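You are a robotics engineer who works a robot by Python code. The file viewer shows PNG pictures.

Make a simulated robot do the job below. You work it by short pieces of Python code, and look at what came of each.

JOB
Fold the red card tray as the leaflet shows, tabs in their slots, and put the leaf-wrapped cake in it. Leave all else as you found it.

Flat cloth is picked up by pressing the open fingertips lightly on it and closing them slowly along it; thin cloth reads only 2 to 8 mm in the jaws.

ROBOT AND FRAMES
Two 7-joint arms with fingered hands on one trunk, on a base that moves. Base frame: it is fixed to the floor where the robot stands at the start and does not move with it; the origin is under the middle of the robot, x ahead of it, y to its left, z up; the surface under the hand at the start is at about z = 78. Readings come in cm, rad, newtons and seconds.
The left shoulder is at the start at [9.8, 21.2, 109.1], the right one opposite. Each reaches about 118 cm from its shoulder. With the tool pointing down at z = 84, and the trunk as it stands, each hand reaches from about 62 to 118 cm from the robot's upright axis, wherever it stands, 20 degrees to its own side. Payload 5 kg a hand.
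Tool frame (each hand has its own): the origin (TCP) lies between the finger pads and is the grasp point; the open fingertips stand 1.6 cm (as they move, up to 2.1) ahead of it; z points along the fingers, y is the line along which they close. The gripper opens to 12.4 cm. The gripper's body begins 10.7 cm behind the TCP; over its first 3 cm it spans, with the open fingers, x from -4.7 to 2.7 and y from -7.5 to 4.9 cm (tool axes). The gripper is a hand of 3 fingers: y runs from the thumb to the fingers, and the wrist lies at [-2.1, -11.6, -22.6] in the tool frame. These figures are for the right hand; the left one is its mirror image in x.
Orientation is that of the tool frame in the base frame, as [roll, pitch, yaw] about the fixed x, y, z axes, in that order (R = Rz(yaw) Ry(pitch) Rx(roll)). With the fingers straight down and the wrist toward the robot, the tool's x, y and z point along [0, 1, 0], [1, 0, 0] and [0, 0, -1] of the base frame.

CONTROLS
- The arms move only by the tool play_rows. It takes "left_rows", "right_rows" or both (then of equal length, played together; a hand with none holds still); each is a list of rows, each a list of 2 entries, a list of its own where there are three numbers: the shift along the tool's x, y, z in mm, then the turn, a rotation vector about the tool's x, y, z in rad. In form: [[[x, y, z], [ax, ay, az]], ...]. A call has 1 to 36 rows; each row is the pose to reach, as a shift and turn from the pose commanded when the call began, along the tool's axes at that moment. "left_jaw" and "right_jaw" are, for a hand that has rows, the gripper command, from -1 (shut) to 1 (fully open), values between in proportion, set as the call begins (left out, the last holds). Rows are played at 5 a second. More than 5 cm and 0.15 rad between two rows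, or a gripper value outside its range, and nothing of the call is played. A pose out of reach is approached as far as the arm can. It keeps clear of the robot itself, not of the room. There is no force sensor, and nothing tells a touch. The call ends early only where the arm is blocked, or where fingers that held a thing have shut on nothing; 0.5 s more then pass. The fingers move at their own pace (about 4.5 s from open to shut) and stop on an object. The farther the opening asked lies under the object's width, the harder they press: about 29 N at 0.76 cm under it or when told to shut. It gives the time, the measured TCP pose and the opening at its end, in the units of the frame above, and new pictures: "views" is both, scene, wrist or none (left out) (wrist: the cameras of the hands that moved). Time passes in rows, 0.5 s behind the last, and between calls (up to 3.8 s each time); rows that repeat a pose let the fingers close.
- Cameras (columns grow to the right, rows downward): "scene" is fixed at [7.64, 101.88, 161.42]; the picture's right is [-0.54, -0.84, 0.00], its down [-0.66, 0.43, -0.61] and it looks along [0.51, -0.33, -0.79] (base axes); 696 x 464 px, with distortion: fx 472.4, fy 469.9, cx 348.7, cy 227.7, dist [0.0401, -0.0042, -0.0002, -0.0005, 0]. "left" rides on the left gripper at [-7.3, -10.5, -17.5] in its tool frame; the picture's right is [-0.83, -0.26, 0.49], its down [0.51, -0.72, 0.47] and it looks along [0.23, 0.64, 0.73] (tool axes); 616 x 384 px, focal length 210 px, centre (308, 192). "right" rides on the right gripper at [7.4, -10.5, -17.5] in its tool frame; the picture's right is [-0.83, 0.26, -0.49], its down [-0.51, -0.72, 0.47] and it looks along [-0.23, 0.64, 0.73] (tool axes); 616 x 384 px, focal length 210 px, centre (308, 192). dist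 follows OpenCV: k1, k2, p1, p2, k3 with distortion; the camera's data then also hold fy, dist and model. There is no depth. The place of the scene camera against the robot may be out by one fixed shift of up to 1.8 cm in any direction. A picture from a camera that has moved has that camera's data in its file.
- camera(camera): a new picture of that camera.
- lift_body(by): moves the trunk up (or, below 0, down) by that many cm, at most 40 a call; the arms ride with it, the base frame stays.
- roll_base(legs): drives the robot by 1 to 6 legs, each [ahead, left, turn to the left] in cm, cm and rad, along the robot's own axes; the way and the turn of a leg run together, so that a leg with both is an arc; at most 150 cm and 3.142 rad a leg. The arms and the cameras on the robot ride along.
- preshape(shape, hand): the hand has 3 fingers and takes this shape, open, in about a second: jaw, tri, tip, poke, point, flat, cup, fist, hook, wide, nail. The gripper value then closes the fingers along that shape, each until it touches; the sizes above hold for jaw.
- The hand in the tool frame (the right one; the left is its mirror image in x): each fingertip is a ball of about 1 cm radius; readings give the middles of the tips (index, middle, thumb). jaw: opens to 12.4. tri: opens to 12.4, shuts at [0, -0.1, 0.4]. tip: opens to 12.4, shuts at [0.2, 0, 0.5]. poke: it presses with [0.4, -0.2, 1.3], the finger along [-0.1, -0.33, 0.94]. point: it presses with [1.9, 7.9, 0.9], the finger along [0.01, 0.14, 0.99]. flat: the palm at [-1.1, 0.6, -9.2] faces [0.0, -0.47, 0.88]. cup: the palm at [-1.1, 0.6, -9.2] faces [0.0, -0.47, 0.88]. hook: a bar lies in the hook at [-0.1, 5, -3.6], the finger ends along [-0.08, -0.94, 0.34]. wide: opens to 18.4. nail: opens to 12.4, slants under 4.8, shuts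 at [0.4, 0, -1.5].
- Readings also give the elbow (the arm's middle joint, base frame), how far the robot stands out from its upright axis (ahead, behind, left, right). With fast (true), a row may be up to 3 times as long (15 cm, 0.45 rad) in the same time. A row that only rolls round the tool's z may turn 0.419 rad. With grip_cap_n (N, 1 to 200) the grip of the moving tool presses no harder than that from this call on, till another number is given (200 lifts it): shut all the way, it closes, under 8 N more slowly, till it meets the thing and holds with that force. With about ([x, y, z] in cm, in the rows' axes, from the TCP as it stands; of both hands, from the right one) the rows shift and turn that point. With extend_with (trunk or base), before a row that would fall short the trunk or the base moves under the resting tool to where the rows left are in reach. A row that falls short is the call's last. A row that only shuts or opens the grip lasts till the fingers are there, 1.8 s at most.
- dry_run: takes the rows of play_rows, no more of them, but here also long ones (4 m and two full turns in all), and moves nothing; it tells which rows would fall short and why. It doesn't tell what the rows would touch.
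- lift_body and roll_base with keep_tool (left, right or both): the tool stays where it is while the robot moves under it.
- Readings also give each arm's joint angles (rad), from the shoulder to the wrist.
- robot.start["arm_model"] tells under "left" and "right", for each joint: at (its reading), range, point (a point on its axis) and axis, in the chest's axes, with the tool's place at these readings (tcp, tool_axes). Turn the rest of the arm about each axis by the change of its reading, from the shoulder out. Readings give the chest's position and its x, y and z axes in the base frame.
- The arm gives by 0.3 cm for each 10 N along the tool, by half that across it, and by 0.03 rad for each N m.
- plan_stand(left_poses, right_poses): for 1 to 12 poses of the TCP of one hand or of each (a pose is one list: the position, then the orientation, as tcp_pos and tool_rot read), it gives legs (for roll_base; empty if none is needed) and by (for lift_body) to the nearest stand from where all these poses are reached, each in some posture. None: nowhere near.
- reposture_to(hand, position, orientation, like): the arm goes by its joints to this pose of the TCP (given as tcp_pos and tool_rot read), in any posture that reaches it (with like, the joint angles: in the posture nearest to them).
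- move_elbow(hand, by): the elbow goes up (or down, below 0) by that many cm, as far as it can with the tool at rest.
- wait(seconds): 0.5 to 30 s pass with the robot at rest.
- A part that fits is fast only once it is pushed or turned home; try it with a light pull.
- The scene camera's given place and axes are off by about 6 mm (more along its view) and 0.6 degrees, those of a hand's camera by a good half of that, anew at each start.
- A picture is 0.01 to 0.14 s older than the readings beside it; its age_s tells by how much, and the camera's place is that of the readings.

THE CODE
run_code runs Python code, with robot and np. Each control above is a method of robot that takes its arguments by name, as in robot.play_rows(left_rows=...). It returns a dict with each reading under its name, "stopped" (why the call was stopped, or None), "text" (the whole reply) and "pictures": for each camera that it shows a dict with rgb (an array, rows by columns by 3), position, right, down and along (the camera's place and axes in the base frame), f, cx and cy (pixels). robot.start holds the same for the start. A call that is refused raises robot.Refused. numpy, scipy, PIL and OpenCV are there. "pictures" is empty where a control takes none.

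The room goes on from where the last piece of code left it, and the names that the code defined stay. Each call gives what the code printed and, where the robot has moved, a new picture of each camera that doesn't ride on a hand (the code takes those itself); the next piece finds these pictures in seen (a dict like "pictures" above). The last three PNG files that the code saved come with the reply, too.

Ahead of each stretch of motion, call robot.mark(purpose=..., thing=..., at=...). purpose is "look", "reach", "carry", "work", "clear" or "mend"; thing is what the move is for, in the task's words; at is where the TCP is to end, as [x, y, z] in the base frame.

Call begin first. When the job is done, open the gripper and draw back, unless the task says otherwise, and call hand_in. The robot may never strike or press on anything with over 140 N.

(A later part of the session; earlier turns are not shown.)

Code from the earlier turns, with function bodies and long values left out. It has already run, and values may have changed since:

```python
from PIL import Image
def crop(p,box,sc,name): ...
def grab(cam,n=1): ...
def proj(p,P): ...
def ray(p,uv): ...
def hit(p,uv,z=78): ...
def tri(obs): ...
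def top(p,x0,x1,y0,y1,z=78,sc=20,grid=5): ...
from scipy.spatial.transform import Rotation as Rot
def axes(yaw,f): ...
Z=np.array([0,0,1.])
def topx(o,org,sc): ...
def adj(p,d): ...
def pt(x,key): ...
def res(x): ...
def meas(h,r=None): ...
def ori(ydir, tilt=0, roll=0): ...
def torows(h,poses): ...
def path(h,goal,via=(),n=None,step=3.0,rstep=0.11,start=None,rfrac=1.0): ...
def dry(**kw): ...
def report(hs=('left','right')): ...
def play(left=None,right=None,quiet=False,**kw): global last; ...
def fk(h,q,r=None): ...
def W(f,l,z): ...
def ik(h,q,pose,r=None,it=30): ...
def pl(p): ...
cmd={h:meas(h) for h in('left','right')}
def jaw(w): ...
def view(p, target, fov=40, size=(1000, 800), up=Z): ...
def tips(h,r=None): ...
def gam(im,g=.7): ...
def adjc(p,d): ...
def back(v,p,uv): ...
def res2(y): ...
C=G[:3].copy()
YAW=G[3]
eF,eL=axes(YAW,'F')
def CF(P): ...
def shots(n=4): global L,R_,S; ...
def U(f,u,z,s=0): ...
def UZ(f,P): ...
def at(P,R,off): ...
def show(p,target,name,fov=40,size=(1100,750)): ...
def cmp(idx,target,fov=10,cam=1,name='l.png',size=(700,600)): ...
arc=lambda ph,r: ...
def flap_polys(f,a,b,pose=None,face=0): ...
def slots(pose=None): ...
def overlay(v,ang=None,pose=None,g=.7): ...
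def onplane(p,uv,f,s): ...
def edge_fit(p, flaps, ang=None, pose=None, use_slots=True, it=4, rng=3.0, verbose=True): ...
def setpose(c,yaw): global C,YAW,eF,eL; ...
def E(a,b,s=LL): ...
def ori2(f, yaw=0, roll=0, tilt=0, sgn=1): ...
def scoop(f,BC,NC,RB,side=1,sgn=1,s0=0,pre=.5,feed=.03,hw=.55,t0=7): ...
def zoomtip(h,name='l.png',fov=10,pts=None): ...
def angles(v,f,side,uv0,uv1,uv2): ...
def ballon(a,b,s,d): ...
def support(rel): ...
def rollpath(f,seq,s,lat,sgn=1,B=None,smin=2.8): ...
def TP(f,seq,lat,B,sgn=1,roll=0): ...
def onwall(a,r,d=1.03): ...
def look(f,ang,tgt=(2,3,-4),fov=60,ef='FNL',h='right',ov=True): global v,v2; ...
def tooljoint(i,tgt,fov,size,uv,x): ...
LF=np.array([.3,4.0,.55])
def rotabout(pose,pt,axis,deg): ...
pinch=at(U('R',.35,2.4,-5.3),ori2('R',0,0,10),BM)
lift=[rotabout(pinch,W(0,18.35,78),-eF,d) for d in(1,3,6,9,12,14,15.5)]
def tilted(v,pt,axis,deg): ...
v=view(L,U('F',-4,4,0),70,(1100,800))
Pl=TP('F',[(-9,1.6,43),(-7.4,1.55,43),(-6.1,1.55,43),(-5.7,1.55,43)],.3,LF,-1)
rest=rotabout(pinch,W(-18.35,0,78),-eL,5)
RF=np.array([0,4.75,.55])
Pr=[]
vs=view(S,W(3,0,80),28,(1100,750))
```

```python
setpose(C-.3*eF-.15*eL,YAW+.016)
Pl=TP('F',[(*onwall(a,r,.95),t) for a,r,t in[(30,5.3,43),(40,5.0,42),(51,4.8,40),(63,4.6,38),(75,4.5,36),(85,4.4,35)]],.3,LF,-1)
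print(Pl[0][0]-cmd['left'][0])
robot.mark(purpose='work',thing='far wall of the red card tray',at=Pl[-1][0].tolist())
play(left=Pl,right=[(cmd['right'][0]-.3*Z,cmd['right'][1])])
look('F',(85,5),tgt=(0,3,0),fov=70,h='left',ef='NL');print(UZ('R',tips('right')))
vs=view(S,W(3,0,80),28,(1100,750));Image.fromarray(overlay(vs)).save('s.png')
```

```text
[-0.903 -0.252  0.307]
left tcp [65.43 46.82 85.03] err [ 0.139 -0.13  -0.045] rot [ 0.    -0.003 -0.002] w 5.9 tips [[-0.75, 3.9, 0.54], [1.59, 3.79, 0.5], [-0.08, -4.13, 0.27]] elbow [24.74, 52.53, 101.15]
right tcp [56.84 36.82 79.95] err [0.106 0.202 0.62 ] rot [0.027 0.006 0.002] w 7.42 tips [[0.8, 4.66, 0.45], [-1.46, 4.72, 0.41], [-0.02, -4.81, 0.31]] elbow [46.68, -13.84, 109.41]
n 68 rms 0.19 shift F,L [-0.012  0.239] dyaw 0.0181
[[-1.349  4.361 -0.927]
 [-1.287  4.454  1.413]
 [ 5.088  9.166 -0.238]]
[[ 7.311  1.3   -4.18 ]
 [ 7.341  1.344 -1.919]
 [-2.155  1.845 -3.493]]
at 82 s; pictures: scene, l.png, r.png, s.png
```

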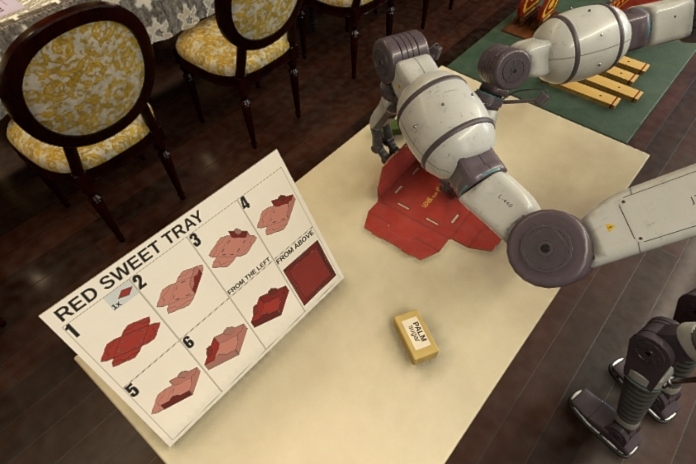

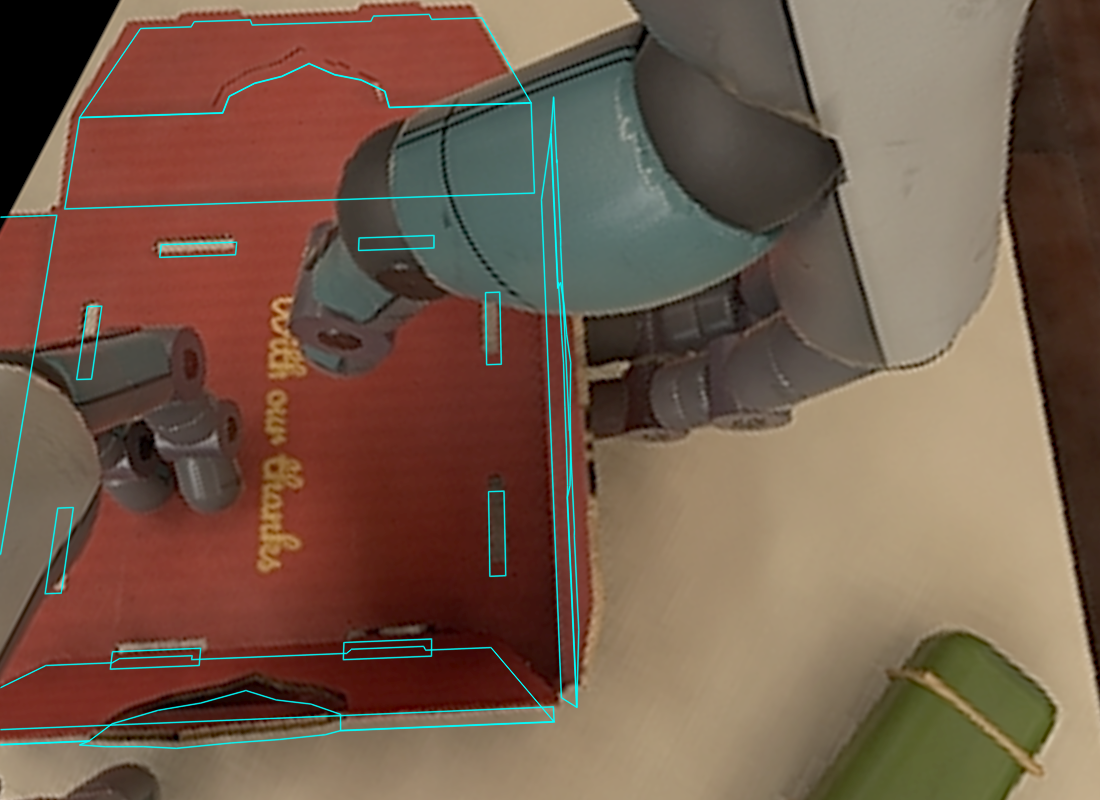

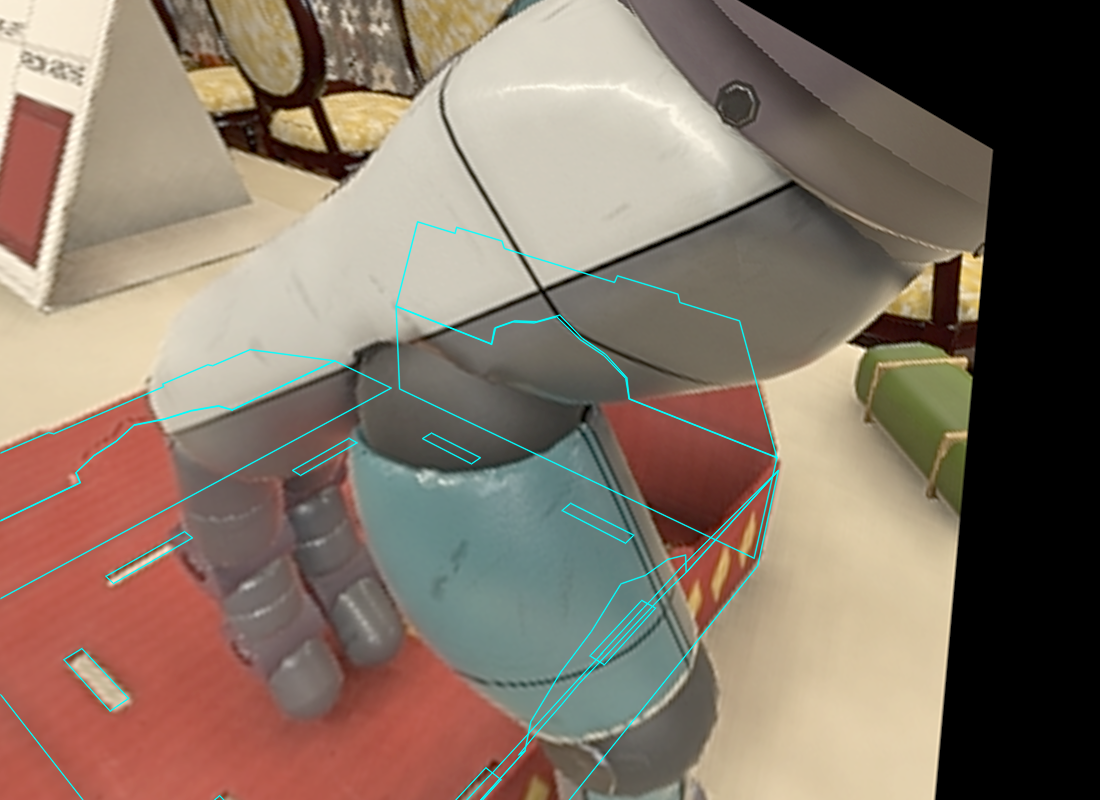

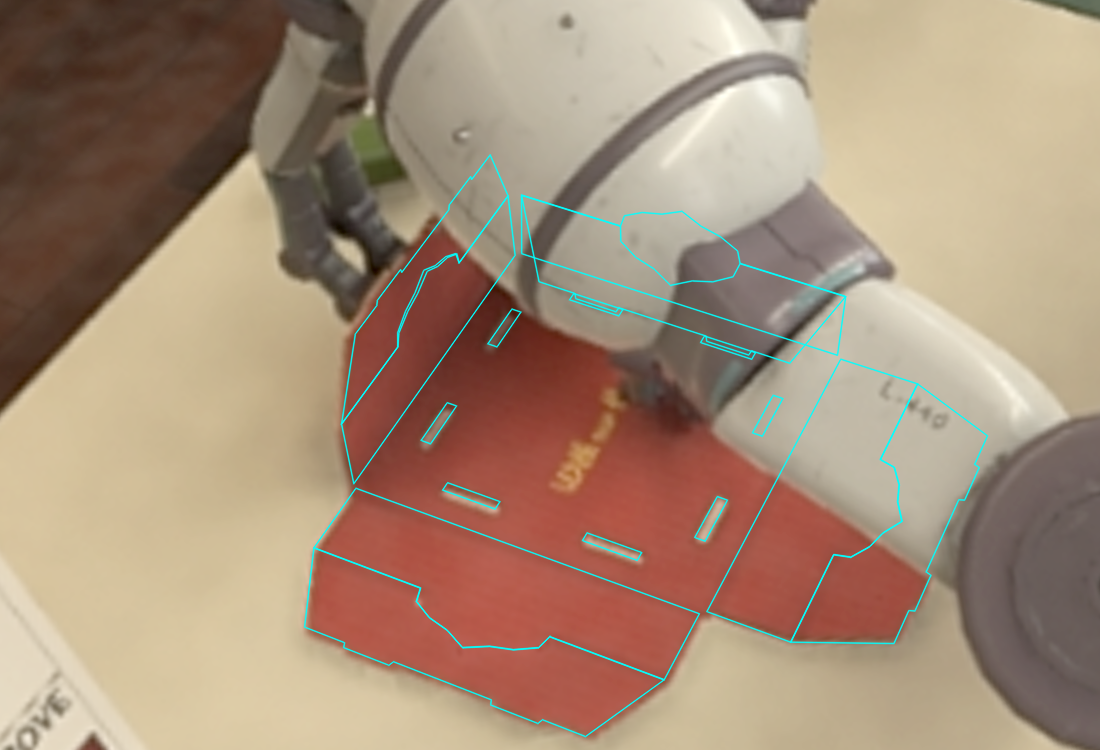

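```python
setpose(C-.01*eF+.15*eL,YAW+.018)
Pl=TP('F',[(*onwall(a,r,.95),t) for a,r,t in[(92,4.4,35),(99,4.4,35)]],.3,LF,-1)
play(left=Pl);shots(2)
Pl=[]
for i,(u,z,s,t) in enumerate([(3.8,9,.1,36),(1.3,8.7,.3,38),(-1.3,8.7,.9,40),(-3.8,8.8,1.8,41),(-5.9,8.7,2.8,42),(-7.3,8.1,3.8,42),(-7.9,7.1,4.5,42),(-7.9,6.2,4.9,42),(-7.7,5.7,5,42)]):
    Pl.append(at(U('F',u,z,s),ori2('F',0,0,t,-1),np.array([0,-4.13+2.35*min(1,(i+1)/8.5),.4])))
robot.mark(purpose='reach',thing='inner panel of the far wall',at=Pl[-1][0].tolist())
play(left=Pl,left_jaw=jaw(1.4))
def lookS(f,ang,tgt=(0,3,3),ef='NL',h='left',fov=60,ov=True):
    global vs
    look(f,ang,tgt=tgt,fov=fov,h=h,ef=ef,ov=ov)
    vs=view(S,U(f,*tgt),18,(1100,750));Image.fromarray(overlay(vs) if ov else gam(vs['rgb'])).save('s.png')
lookS('F',(50,0))
```

```text
left tcp [64.46 46.79 85.19] err [ 0.289 -0.061 -0.079] rot [ 0.002 -0.003  0.002] w 6.08 tips [[-0.76, 4.03, 0.44], [1.52, 4.14, 0.49], [-0.08, -4.13, 0.27]] elbow [23.95, 53.03, 100.89]
left tcp [73.85 55.49 82.62] err [ 0.124 -0.178 -0.186] rot [-0.    -0.002 -0.006] w 1.2 tips [[-0.8, 1.5, 0.39], [1.47, 1.68, 0.39], [-0.05, -1.5, 0.29]] elbow [36.31, 48.6, 107.96]
n 86 rms 0.25 shift F,L [-0.064  0.207] dyaw 0.0138
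[[-10.196   3.329   3.984]
 [-10.344   3.206   6.253]
 [ -8.035   5.406   4.75 ]]
at 86 s; pictures: scene, l.png, r.png, s.png
```

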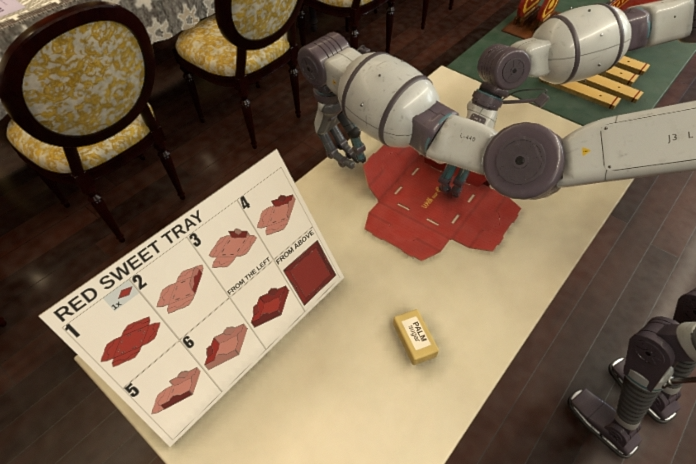

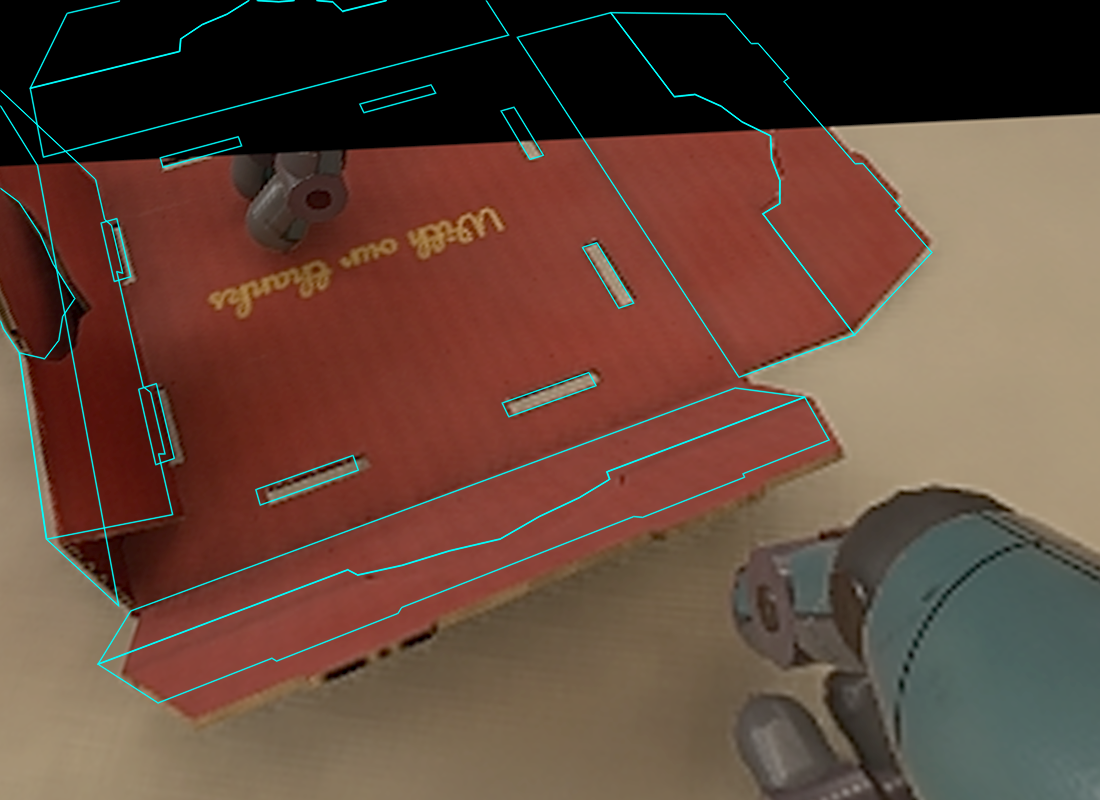

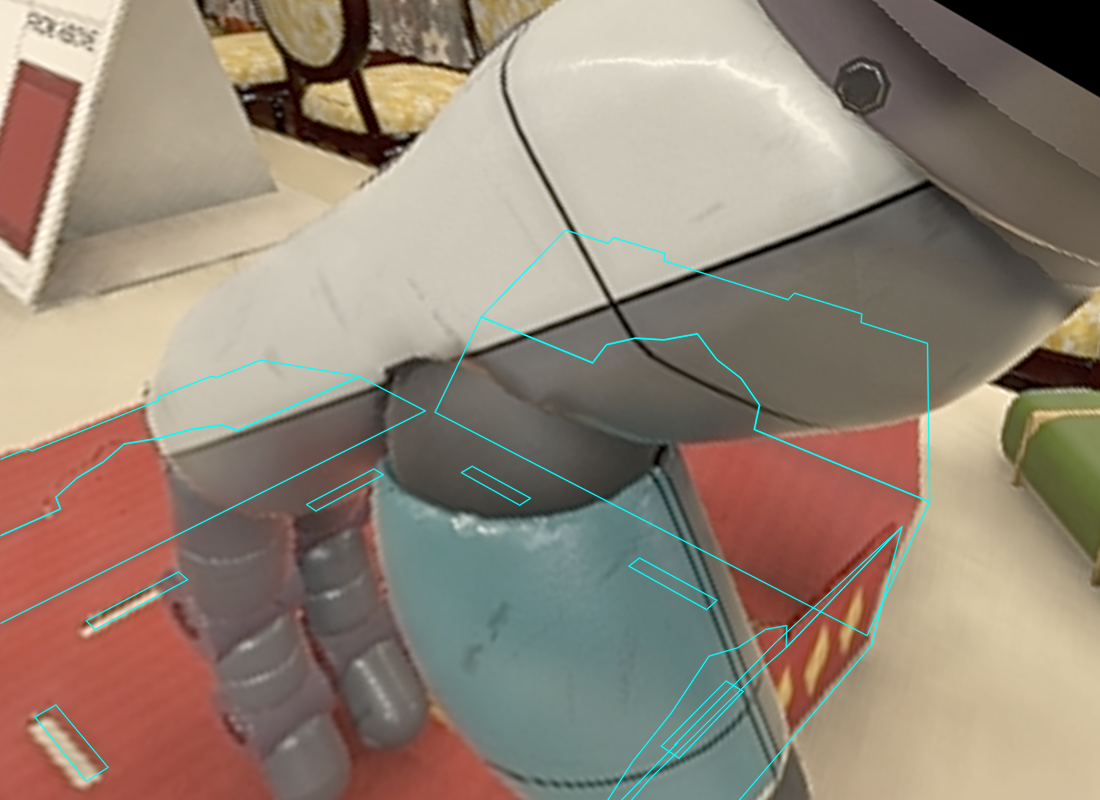

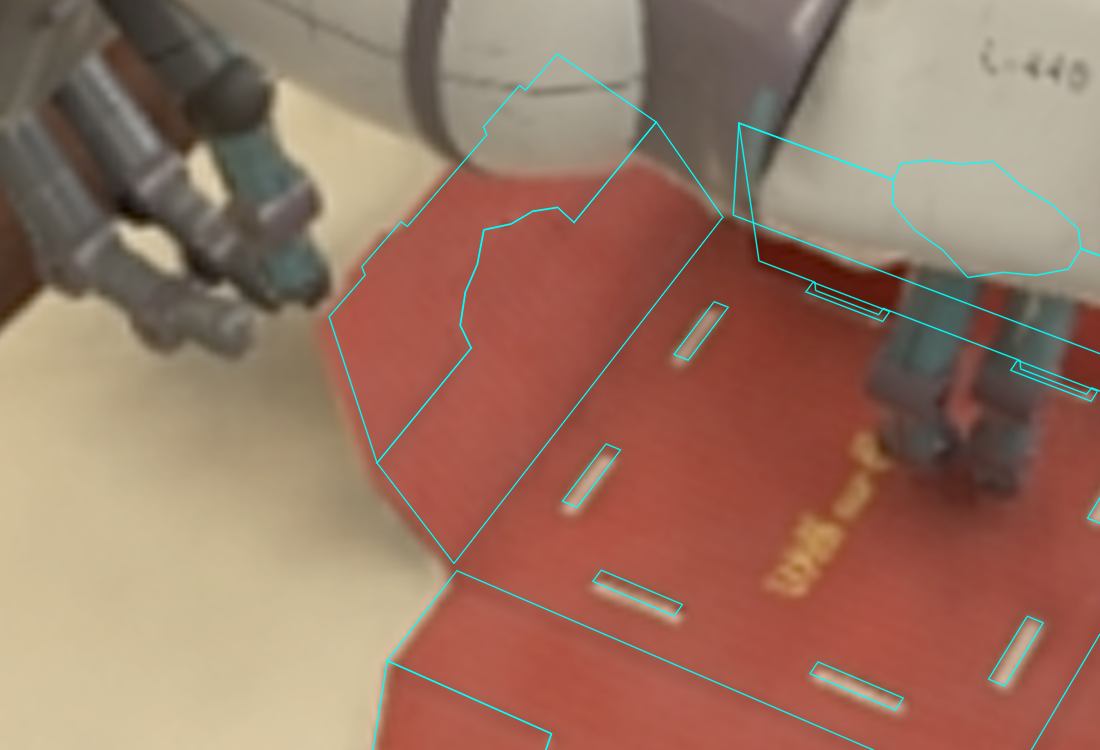

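```python
setpose(C-.06*eF+.15*eL,YAW+.014)
LT=np.array([0,-1.55,.4])
Pl=TP('F',[(-6.3,5.5,42),(-4.7,5.8,42),(-3.1,6.0,42),(-1.6,5.9,42),(-.3,5.7,42),(.7,5.55,39),(1.4,5.25,32)],5.1,LT,-1)
robot.mark(purpose='work',thing='inner panel of the far wall',at=Pl[-1][0].tolist())
play(left=Pl)
lookS('F',(85,100))
```

```text
left tcp [65.31 53.02 83.02] err [0.447 0.184 0.252] rot [ 0.002 -0.006 -0.002] w 1.47 tips [[-0.73, 1.7, 0.43], [1.48, 1.7, 0.49], [0.15, -1.1, 0.23]] elbow [22.63, 54.74, 101.74]
n 56 rms 0.17 shift F,L [-0.785  0.181] dyaw 0.0709
[[-1.829  3.762  4.38 ]
 [-1.802  3.711  6.59 ]
 [ 0.448  5.402  5.265]]
at 88 s; pictures: scene, l.png, r.png, s.png
```

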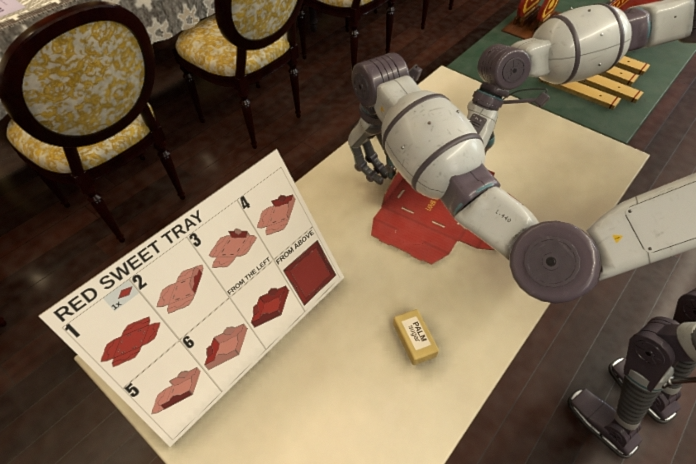

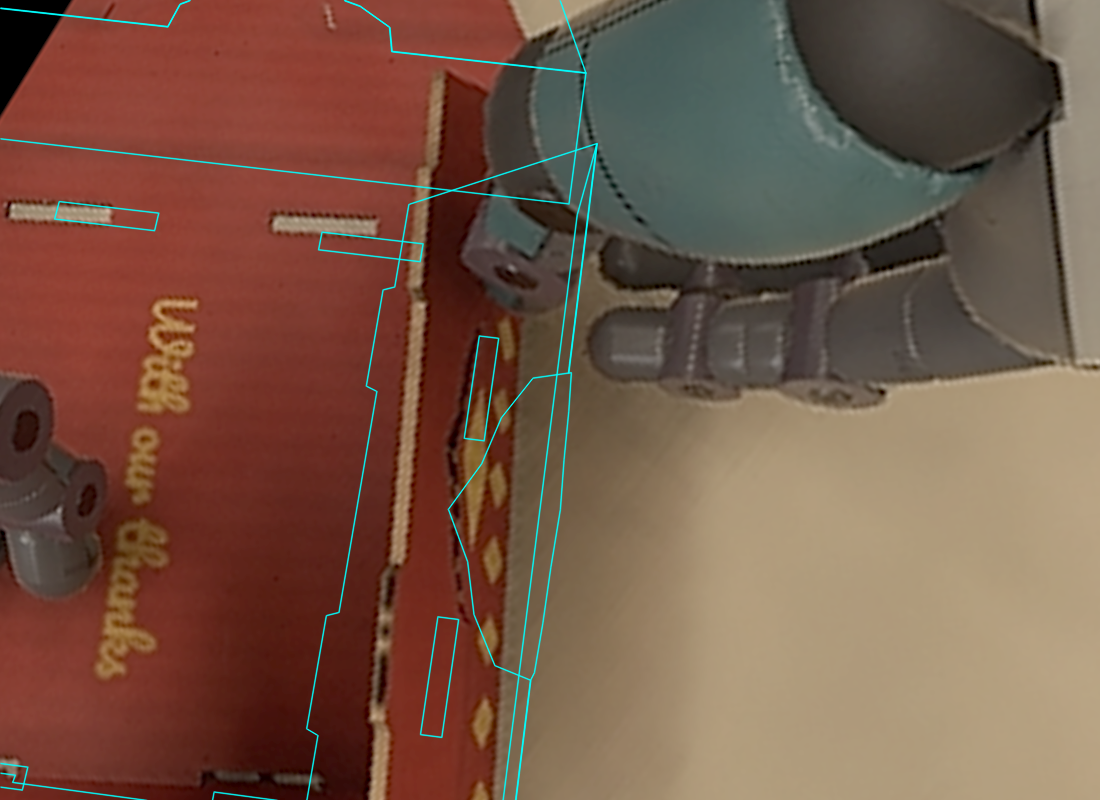

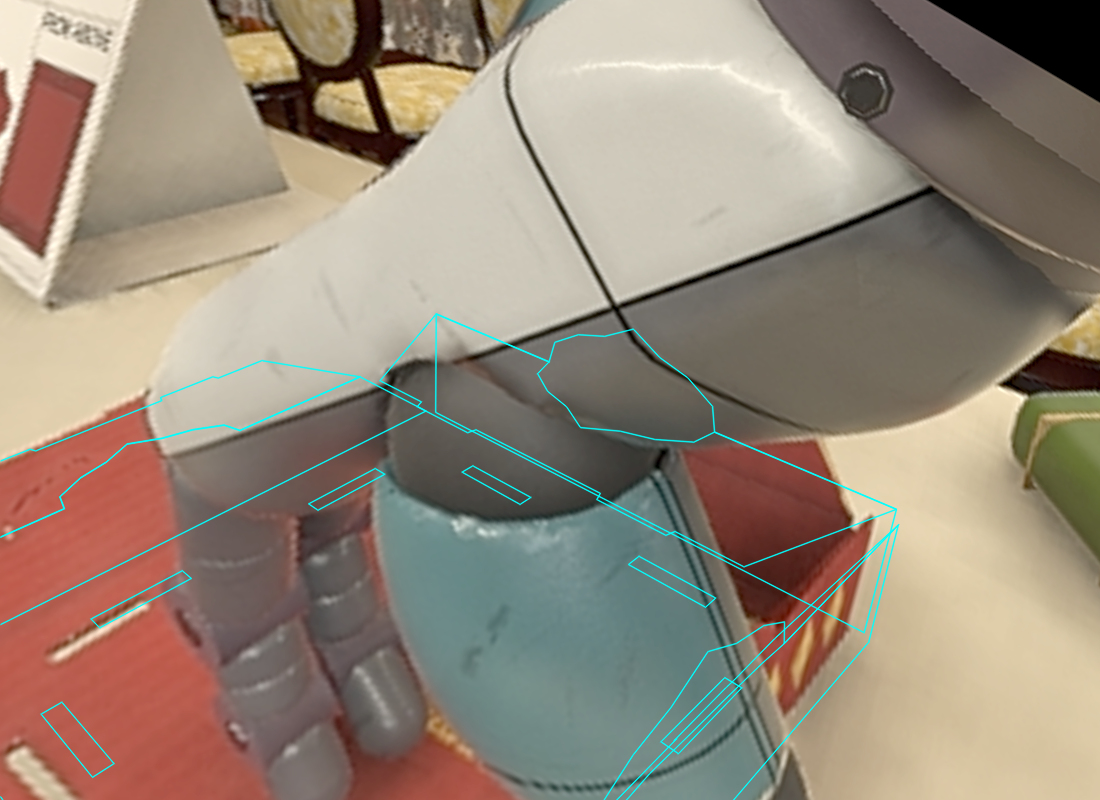

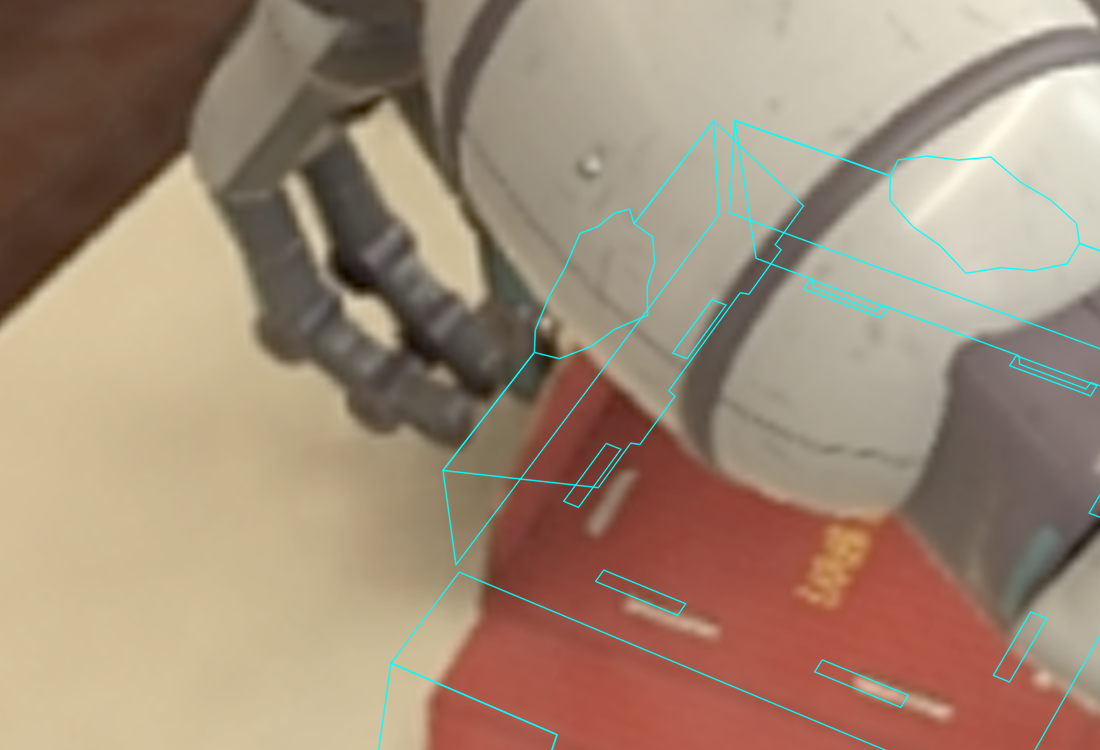

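```python
def relocate(fl='NL'):
    c,y=edge_fit(S,fl);setpose(c-.08*eL,y+.001)
relocate();relocate()
LT=np.array([0,-2.35,.4])
Pl=[at(U('F',u,z,5.2),ori2('F',0,0,t,-1),np.array([0,y,.4])) for u,z,t,y in[(-1.2,5.9,36,-1.8),(-1.7,6.9,40,-2.1),(-1.6,7.7,43,-2.35),(-.6,7.85,44,-2.35),(.5,7.65,44,-2.35),(1.3,7.15,44,-2.35),(1.8,6.6,42,-2.35)]]
robot.mark(purpose='work',thing='inner panel of the far wall',at=Pl[-1][0].tolist())
play(left=Pl,left_jaw=jaw(2.6),grip_cap_n=25)
lookS('F',(85,66))
```

```text
n 56 rms 0.17 shift F,L [-0.785  0.181] dyaw 0.0709
n 56 rms 0.17 shift F,L [0.008 0.079] dyaw -0.0008
left tcp [63.71 53.19 83.51] err [ 0.181 -0.086  0.185] rot [-0.007  0.002  0.002] w 2.57 tips [[-0.82, 2.28, 0.53], [1.5, 2.37, 0.43], [0.0, -2.48, 0.31]] elbow [25.06, 53.92, 102.56]
n 57 rms 0.16 shift F,L [-0.406  0.255] dyaw 0.0469
[[-1.673  3.589  4.216]
 [-1.804  3.589  6.536]
 [ 1.703  6.948  5.051]]
at 90 s; pictures: scene, l.png, r.png, s.png
```

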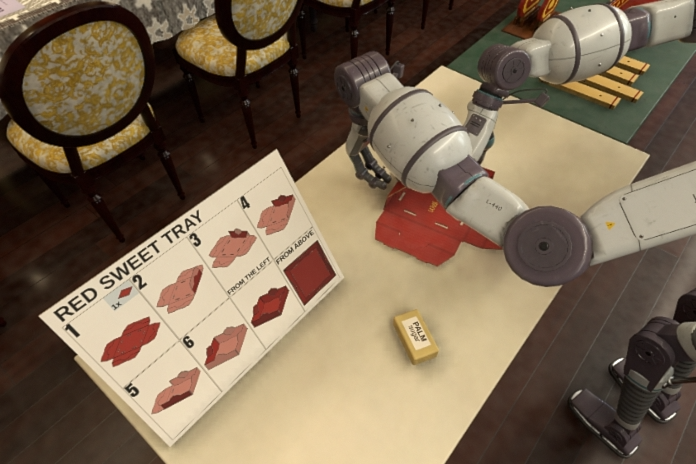

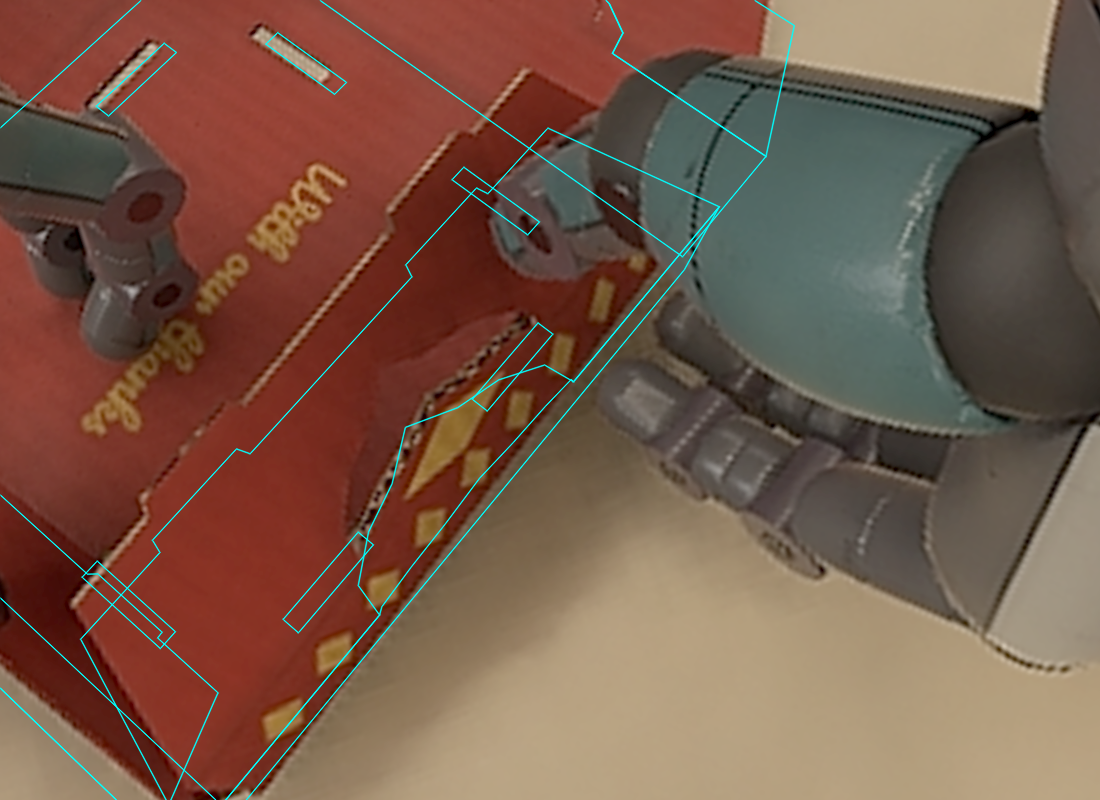

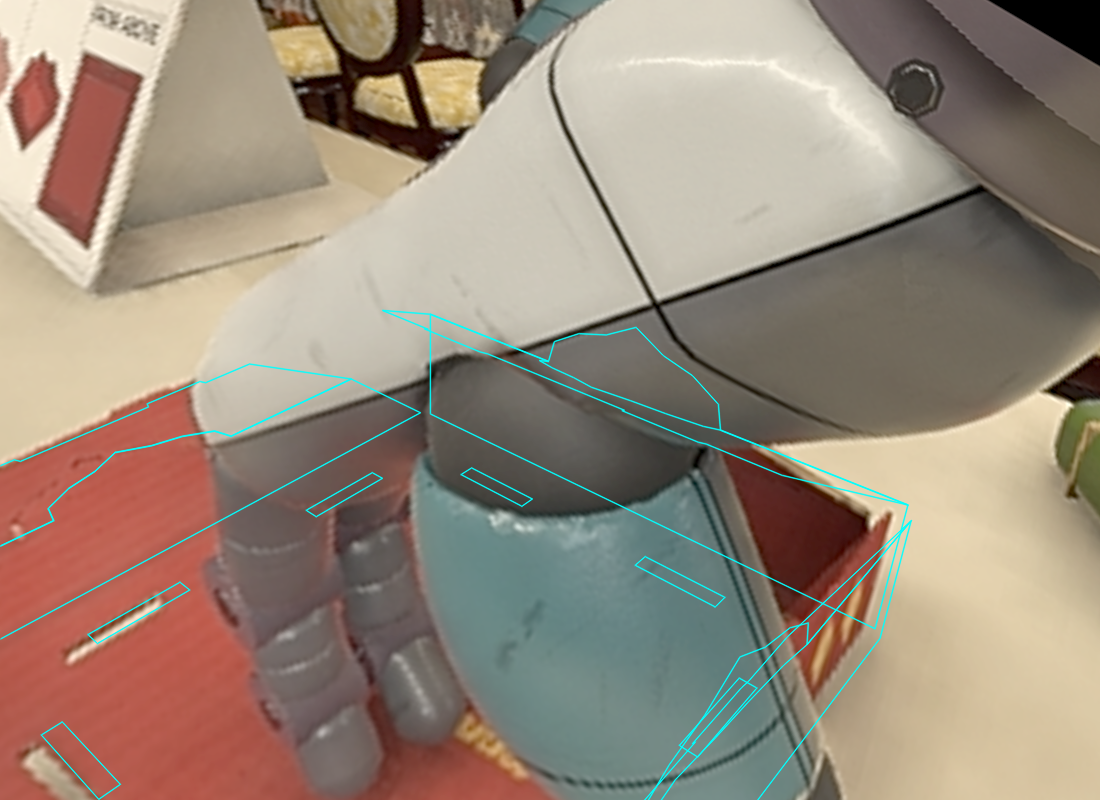

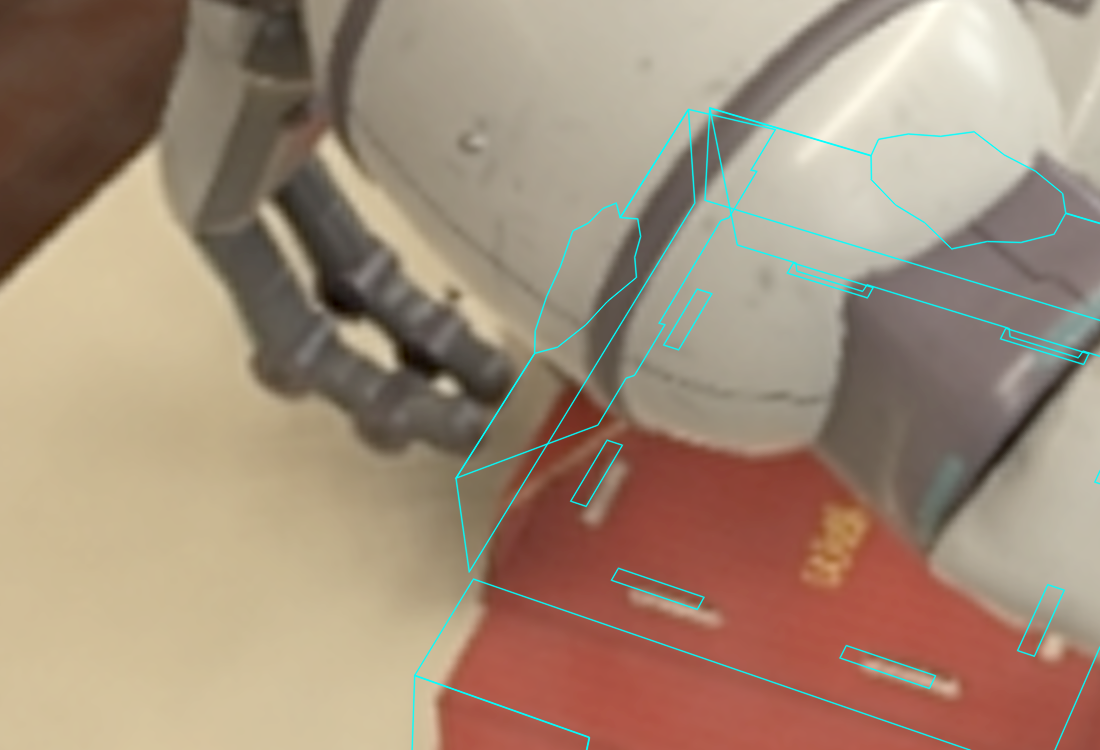

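```python
relocate();relocate();print(UZ('F',tips('left')))
Pl=TP('F',[(1.45,6.5,39),(1.9,6.0,32),(2.3,5.4,25),(2.6,4.7,17)],5.1,LT,-1)
robot.mark(purpose='work',thing='inner panel of the far wall',at=Pl[-1][0].tolist())
play(left=Pl,right=[(cmd['right'][0]-.25*Z,cmd['right'][1])])
lookS('F',(88,105))
```

```text
n 57 rms 0.16 shift F,L [-0.406  0.255] dyaw 0.0469
n 57 rms 0.16 shift F,L [0.004 0.08 ] dyaw -0.001
[[-2.256  3.589  3.482]
 [-2.497  3.589  5.793]
 [ 1.077  6.948  4.478]]
left tcp [62.45 53.11 82.67] err [ 0.14  -0.163  0.275] rot [-0.002  0.001  0.003] w 2.73 tips [[-0.82, 2.28, 0.53], [1.5, 2.37, 0.43], [-0.06, -2.21, 0.27]] elbow [14.32, 56.73, 100.6]
right tcp [56.55 36.88 80.06] err [-0.184  0.262  0.98 ] rot [ 0.029  0.005 -0.001] w 7.37 tips [[0.77, 4.67, 0.52], [-1.59, 4.61, 0.44], [-0.02, -4.81, 0.31]] elbow [46.65, -13.36, 109.07]
n 51 rms 0.15 shift F,L [-0.035  0.077] dyaw -0.0037
[[-1.838  3.494  4.074]
 [-1.947  3.56   6.395]
 [ 2.379  5.062  4.825]]
at 92 s; pictures: scene, l.png, r.png, s.png
```

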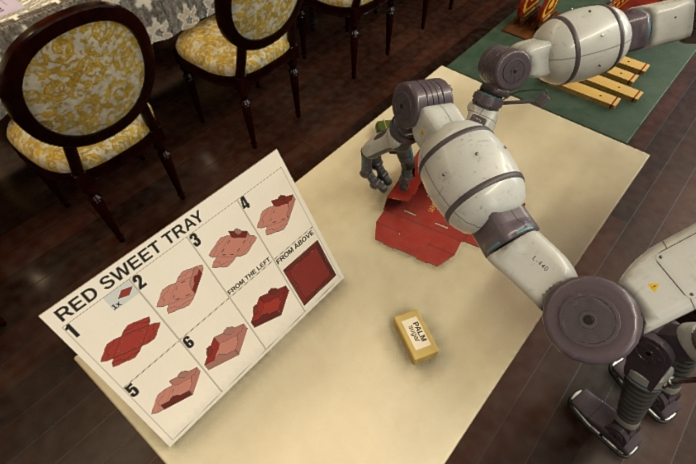

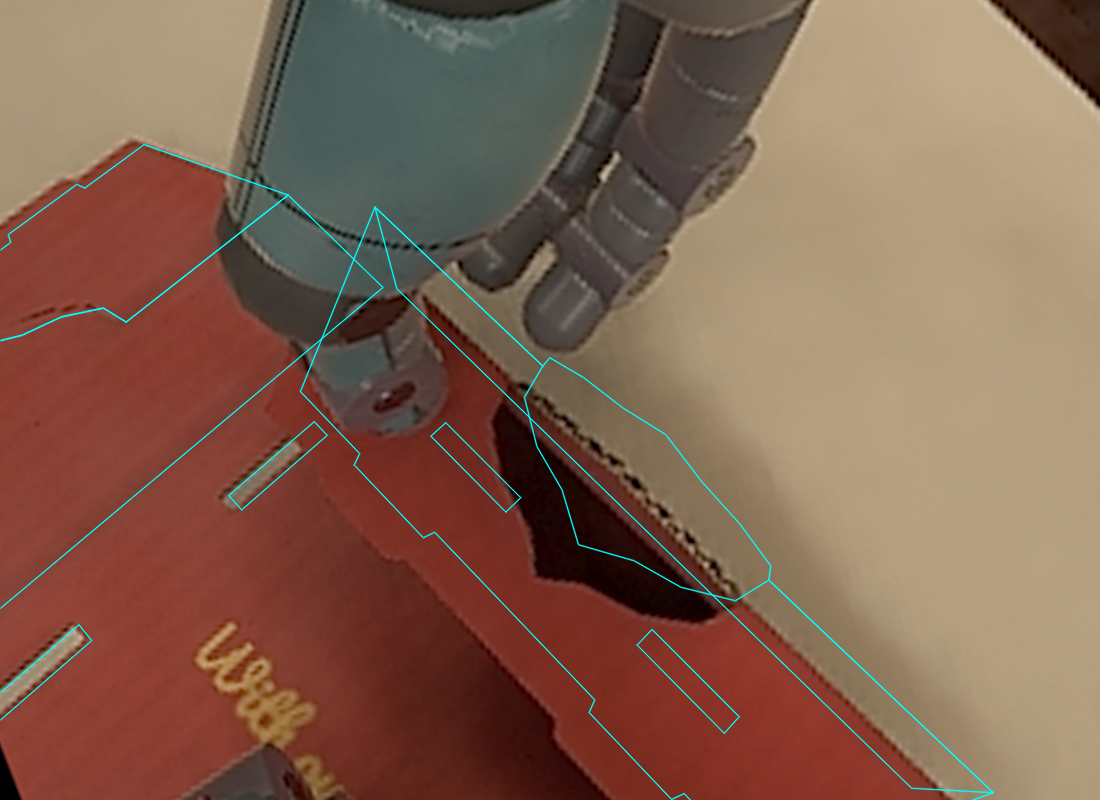

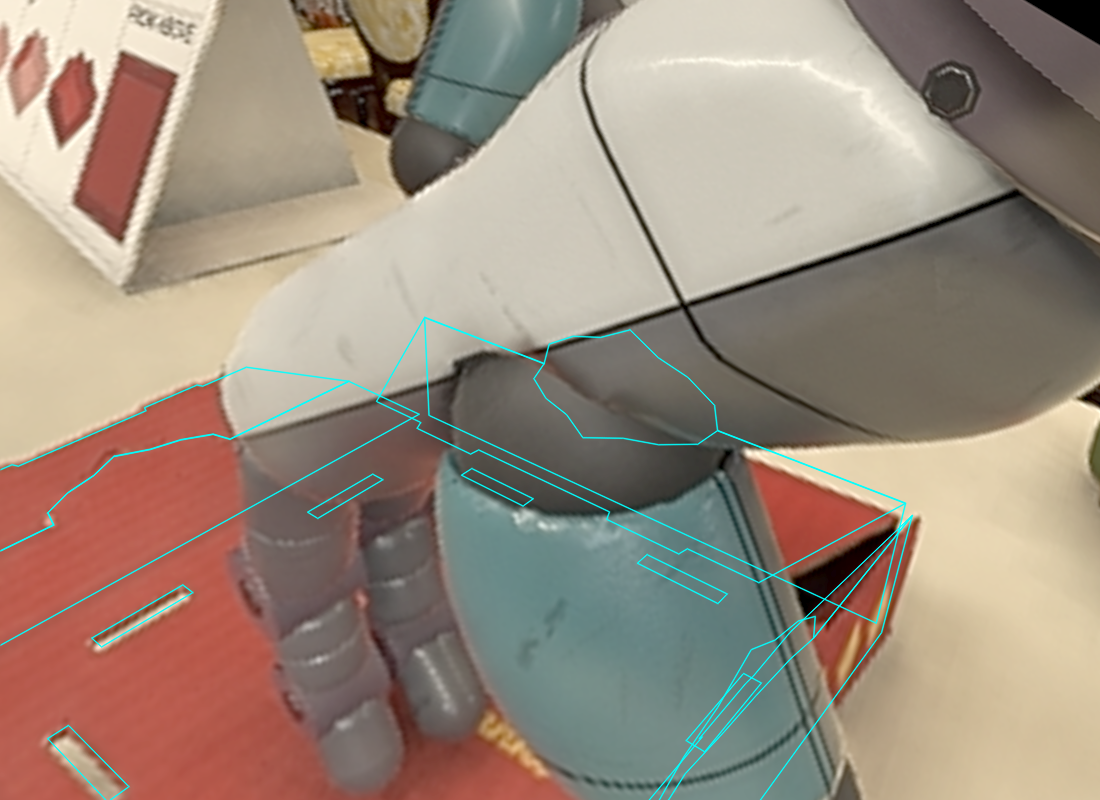

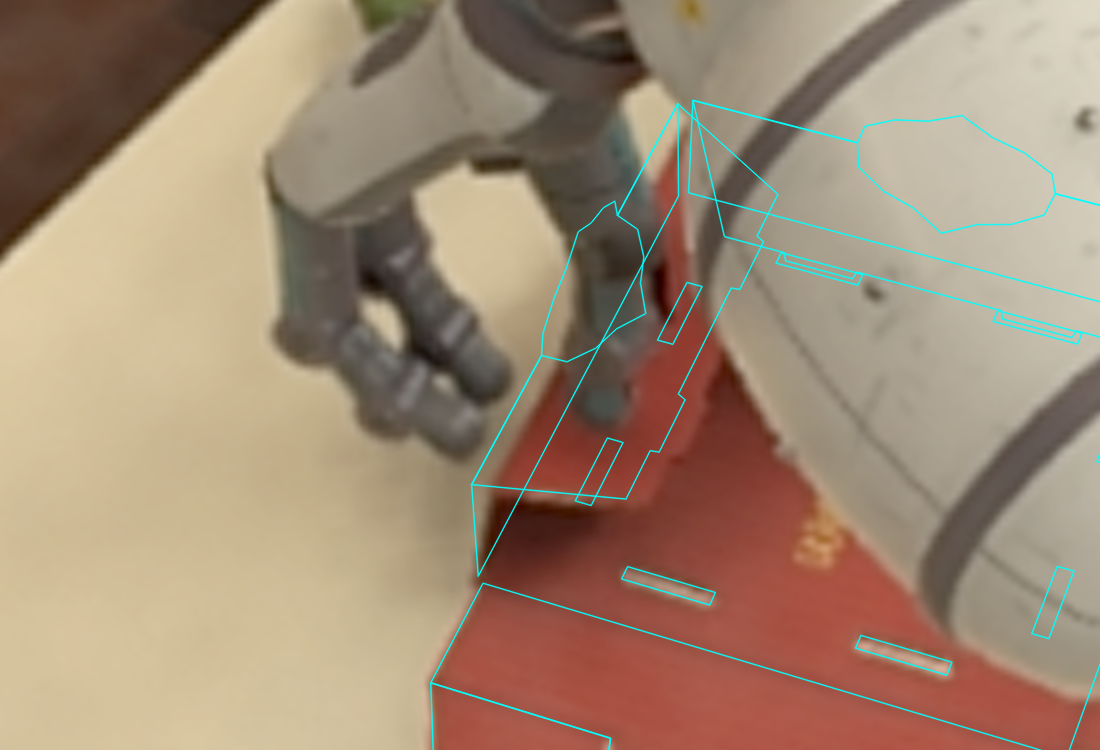

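```python
Pl=[at(U('F',u,z,5.0),ori2('F',0,0,t,-1),np.array([0,y,.4])) for u,z,t,y in[(2.6,4.1,10,-2.15),(2.55,3.5,3,-1.9),(2.45,3.0,-3,-1.75),(2.25,2.6,-8,-1.75)]]
robot.mark(purpose='work',thing='tabs of the far wall',at=Pl[-1][0].tolist())
play(left=Pl,left_jaw=jaw(1.5))
lookS('F',(90,147),tgt=(1,1.5,3),fov=45)
```

```text
left tcp [62.16 52.77 81.47] err [ 0.102 -0.258  0.23 ] rot [-0.001  0.002  0.002] w 2.24 tips [[-0.84, 1.81, 0.37], [1.45, 1.9, 0.42], [-0.15, -1.6, 0.21]] elbow [4.85, 55.38, 97.64]
n 52 rms 0.16 shift F,L [-0.033  0.062] dyaw -0.0046
[[-1.242  3.352  3.888]
 [-1.335  3.315  6.178]
 [ 2.158  3.043  4.572]]
at 93 s; pictures: scene, l.png, r.png, s.png
```

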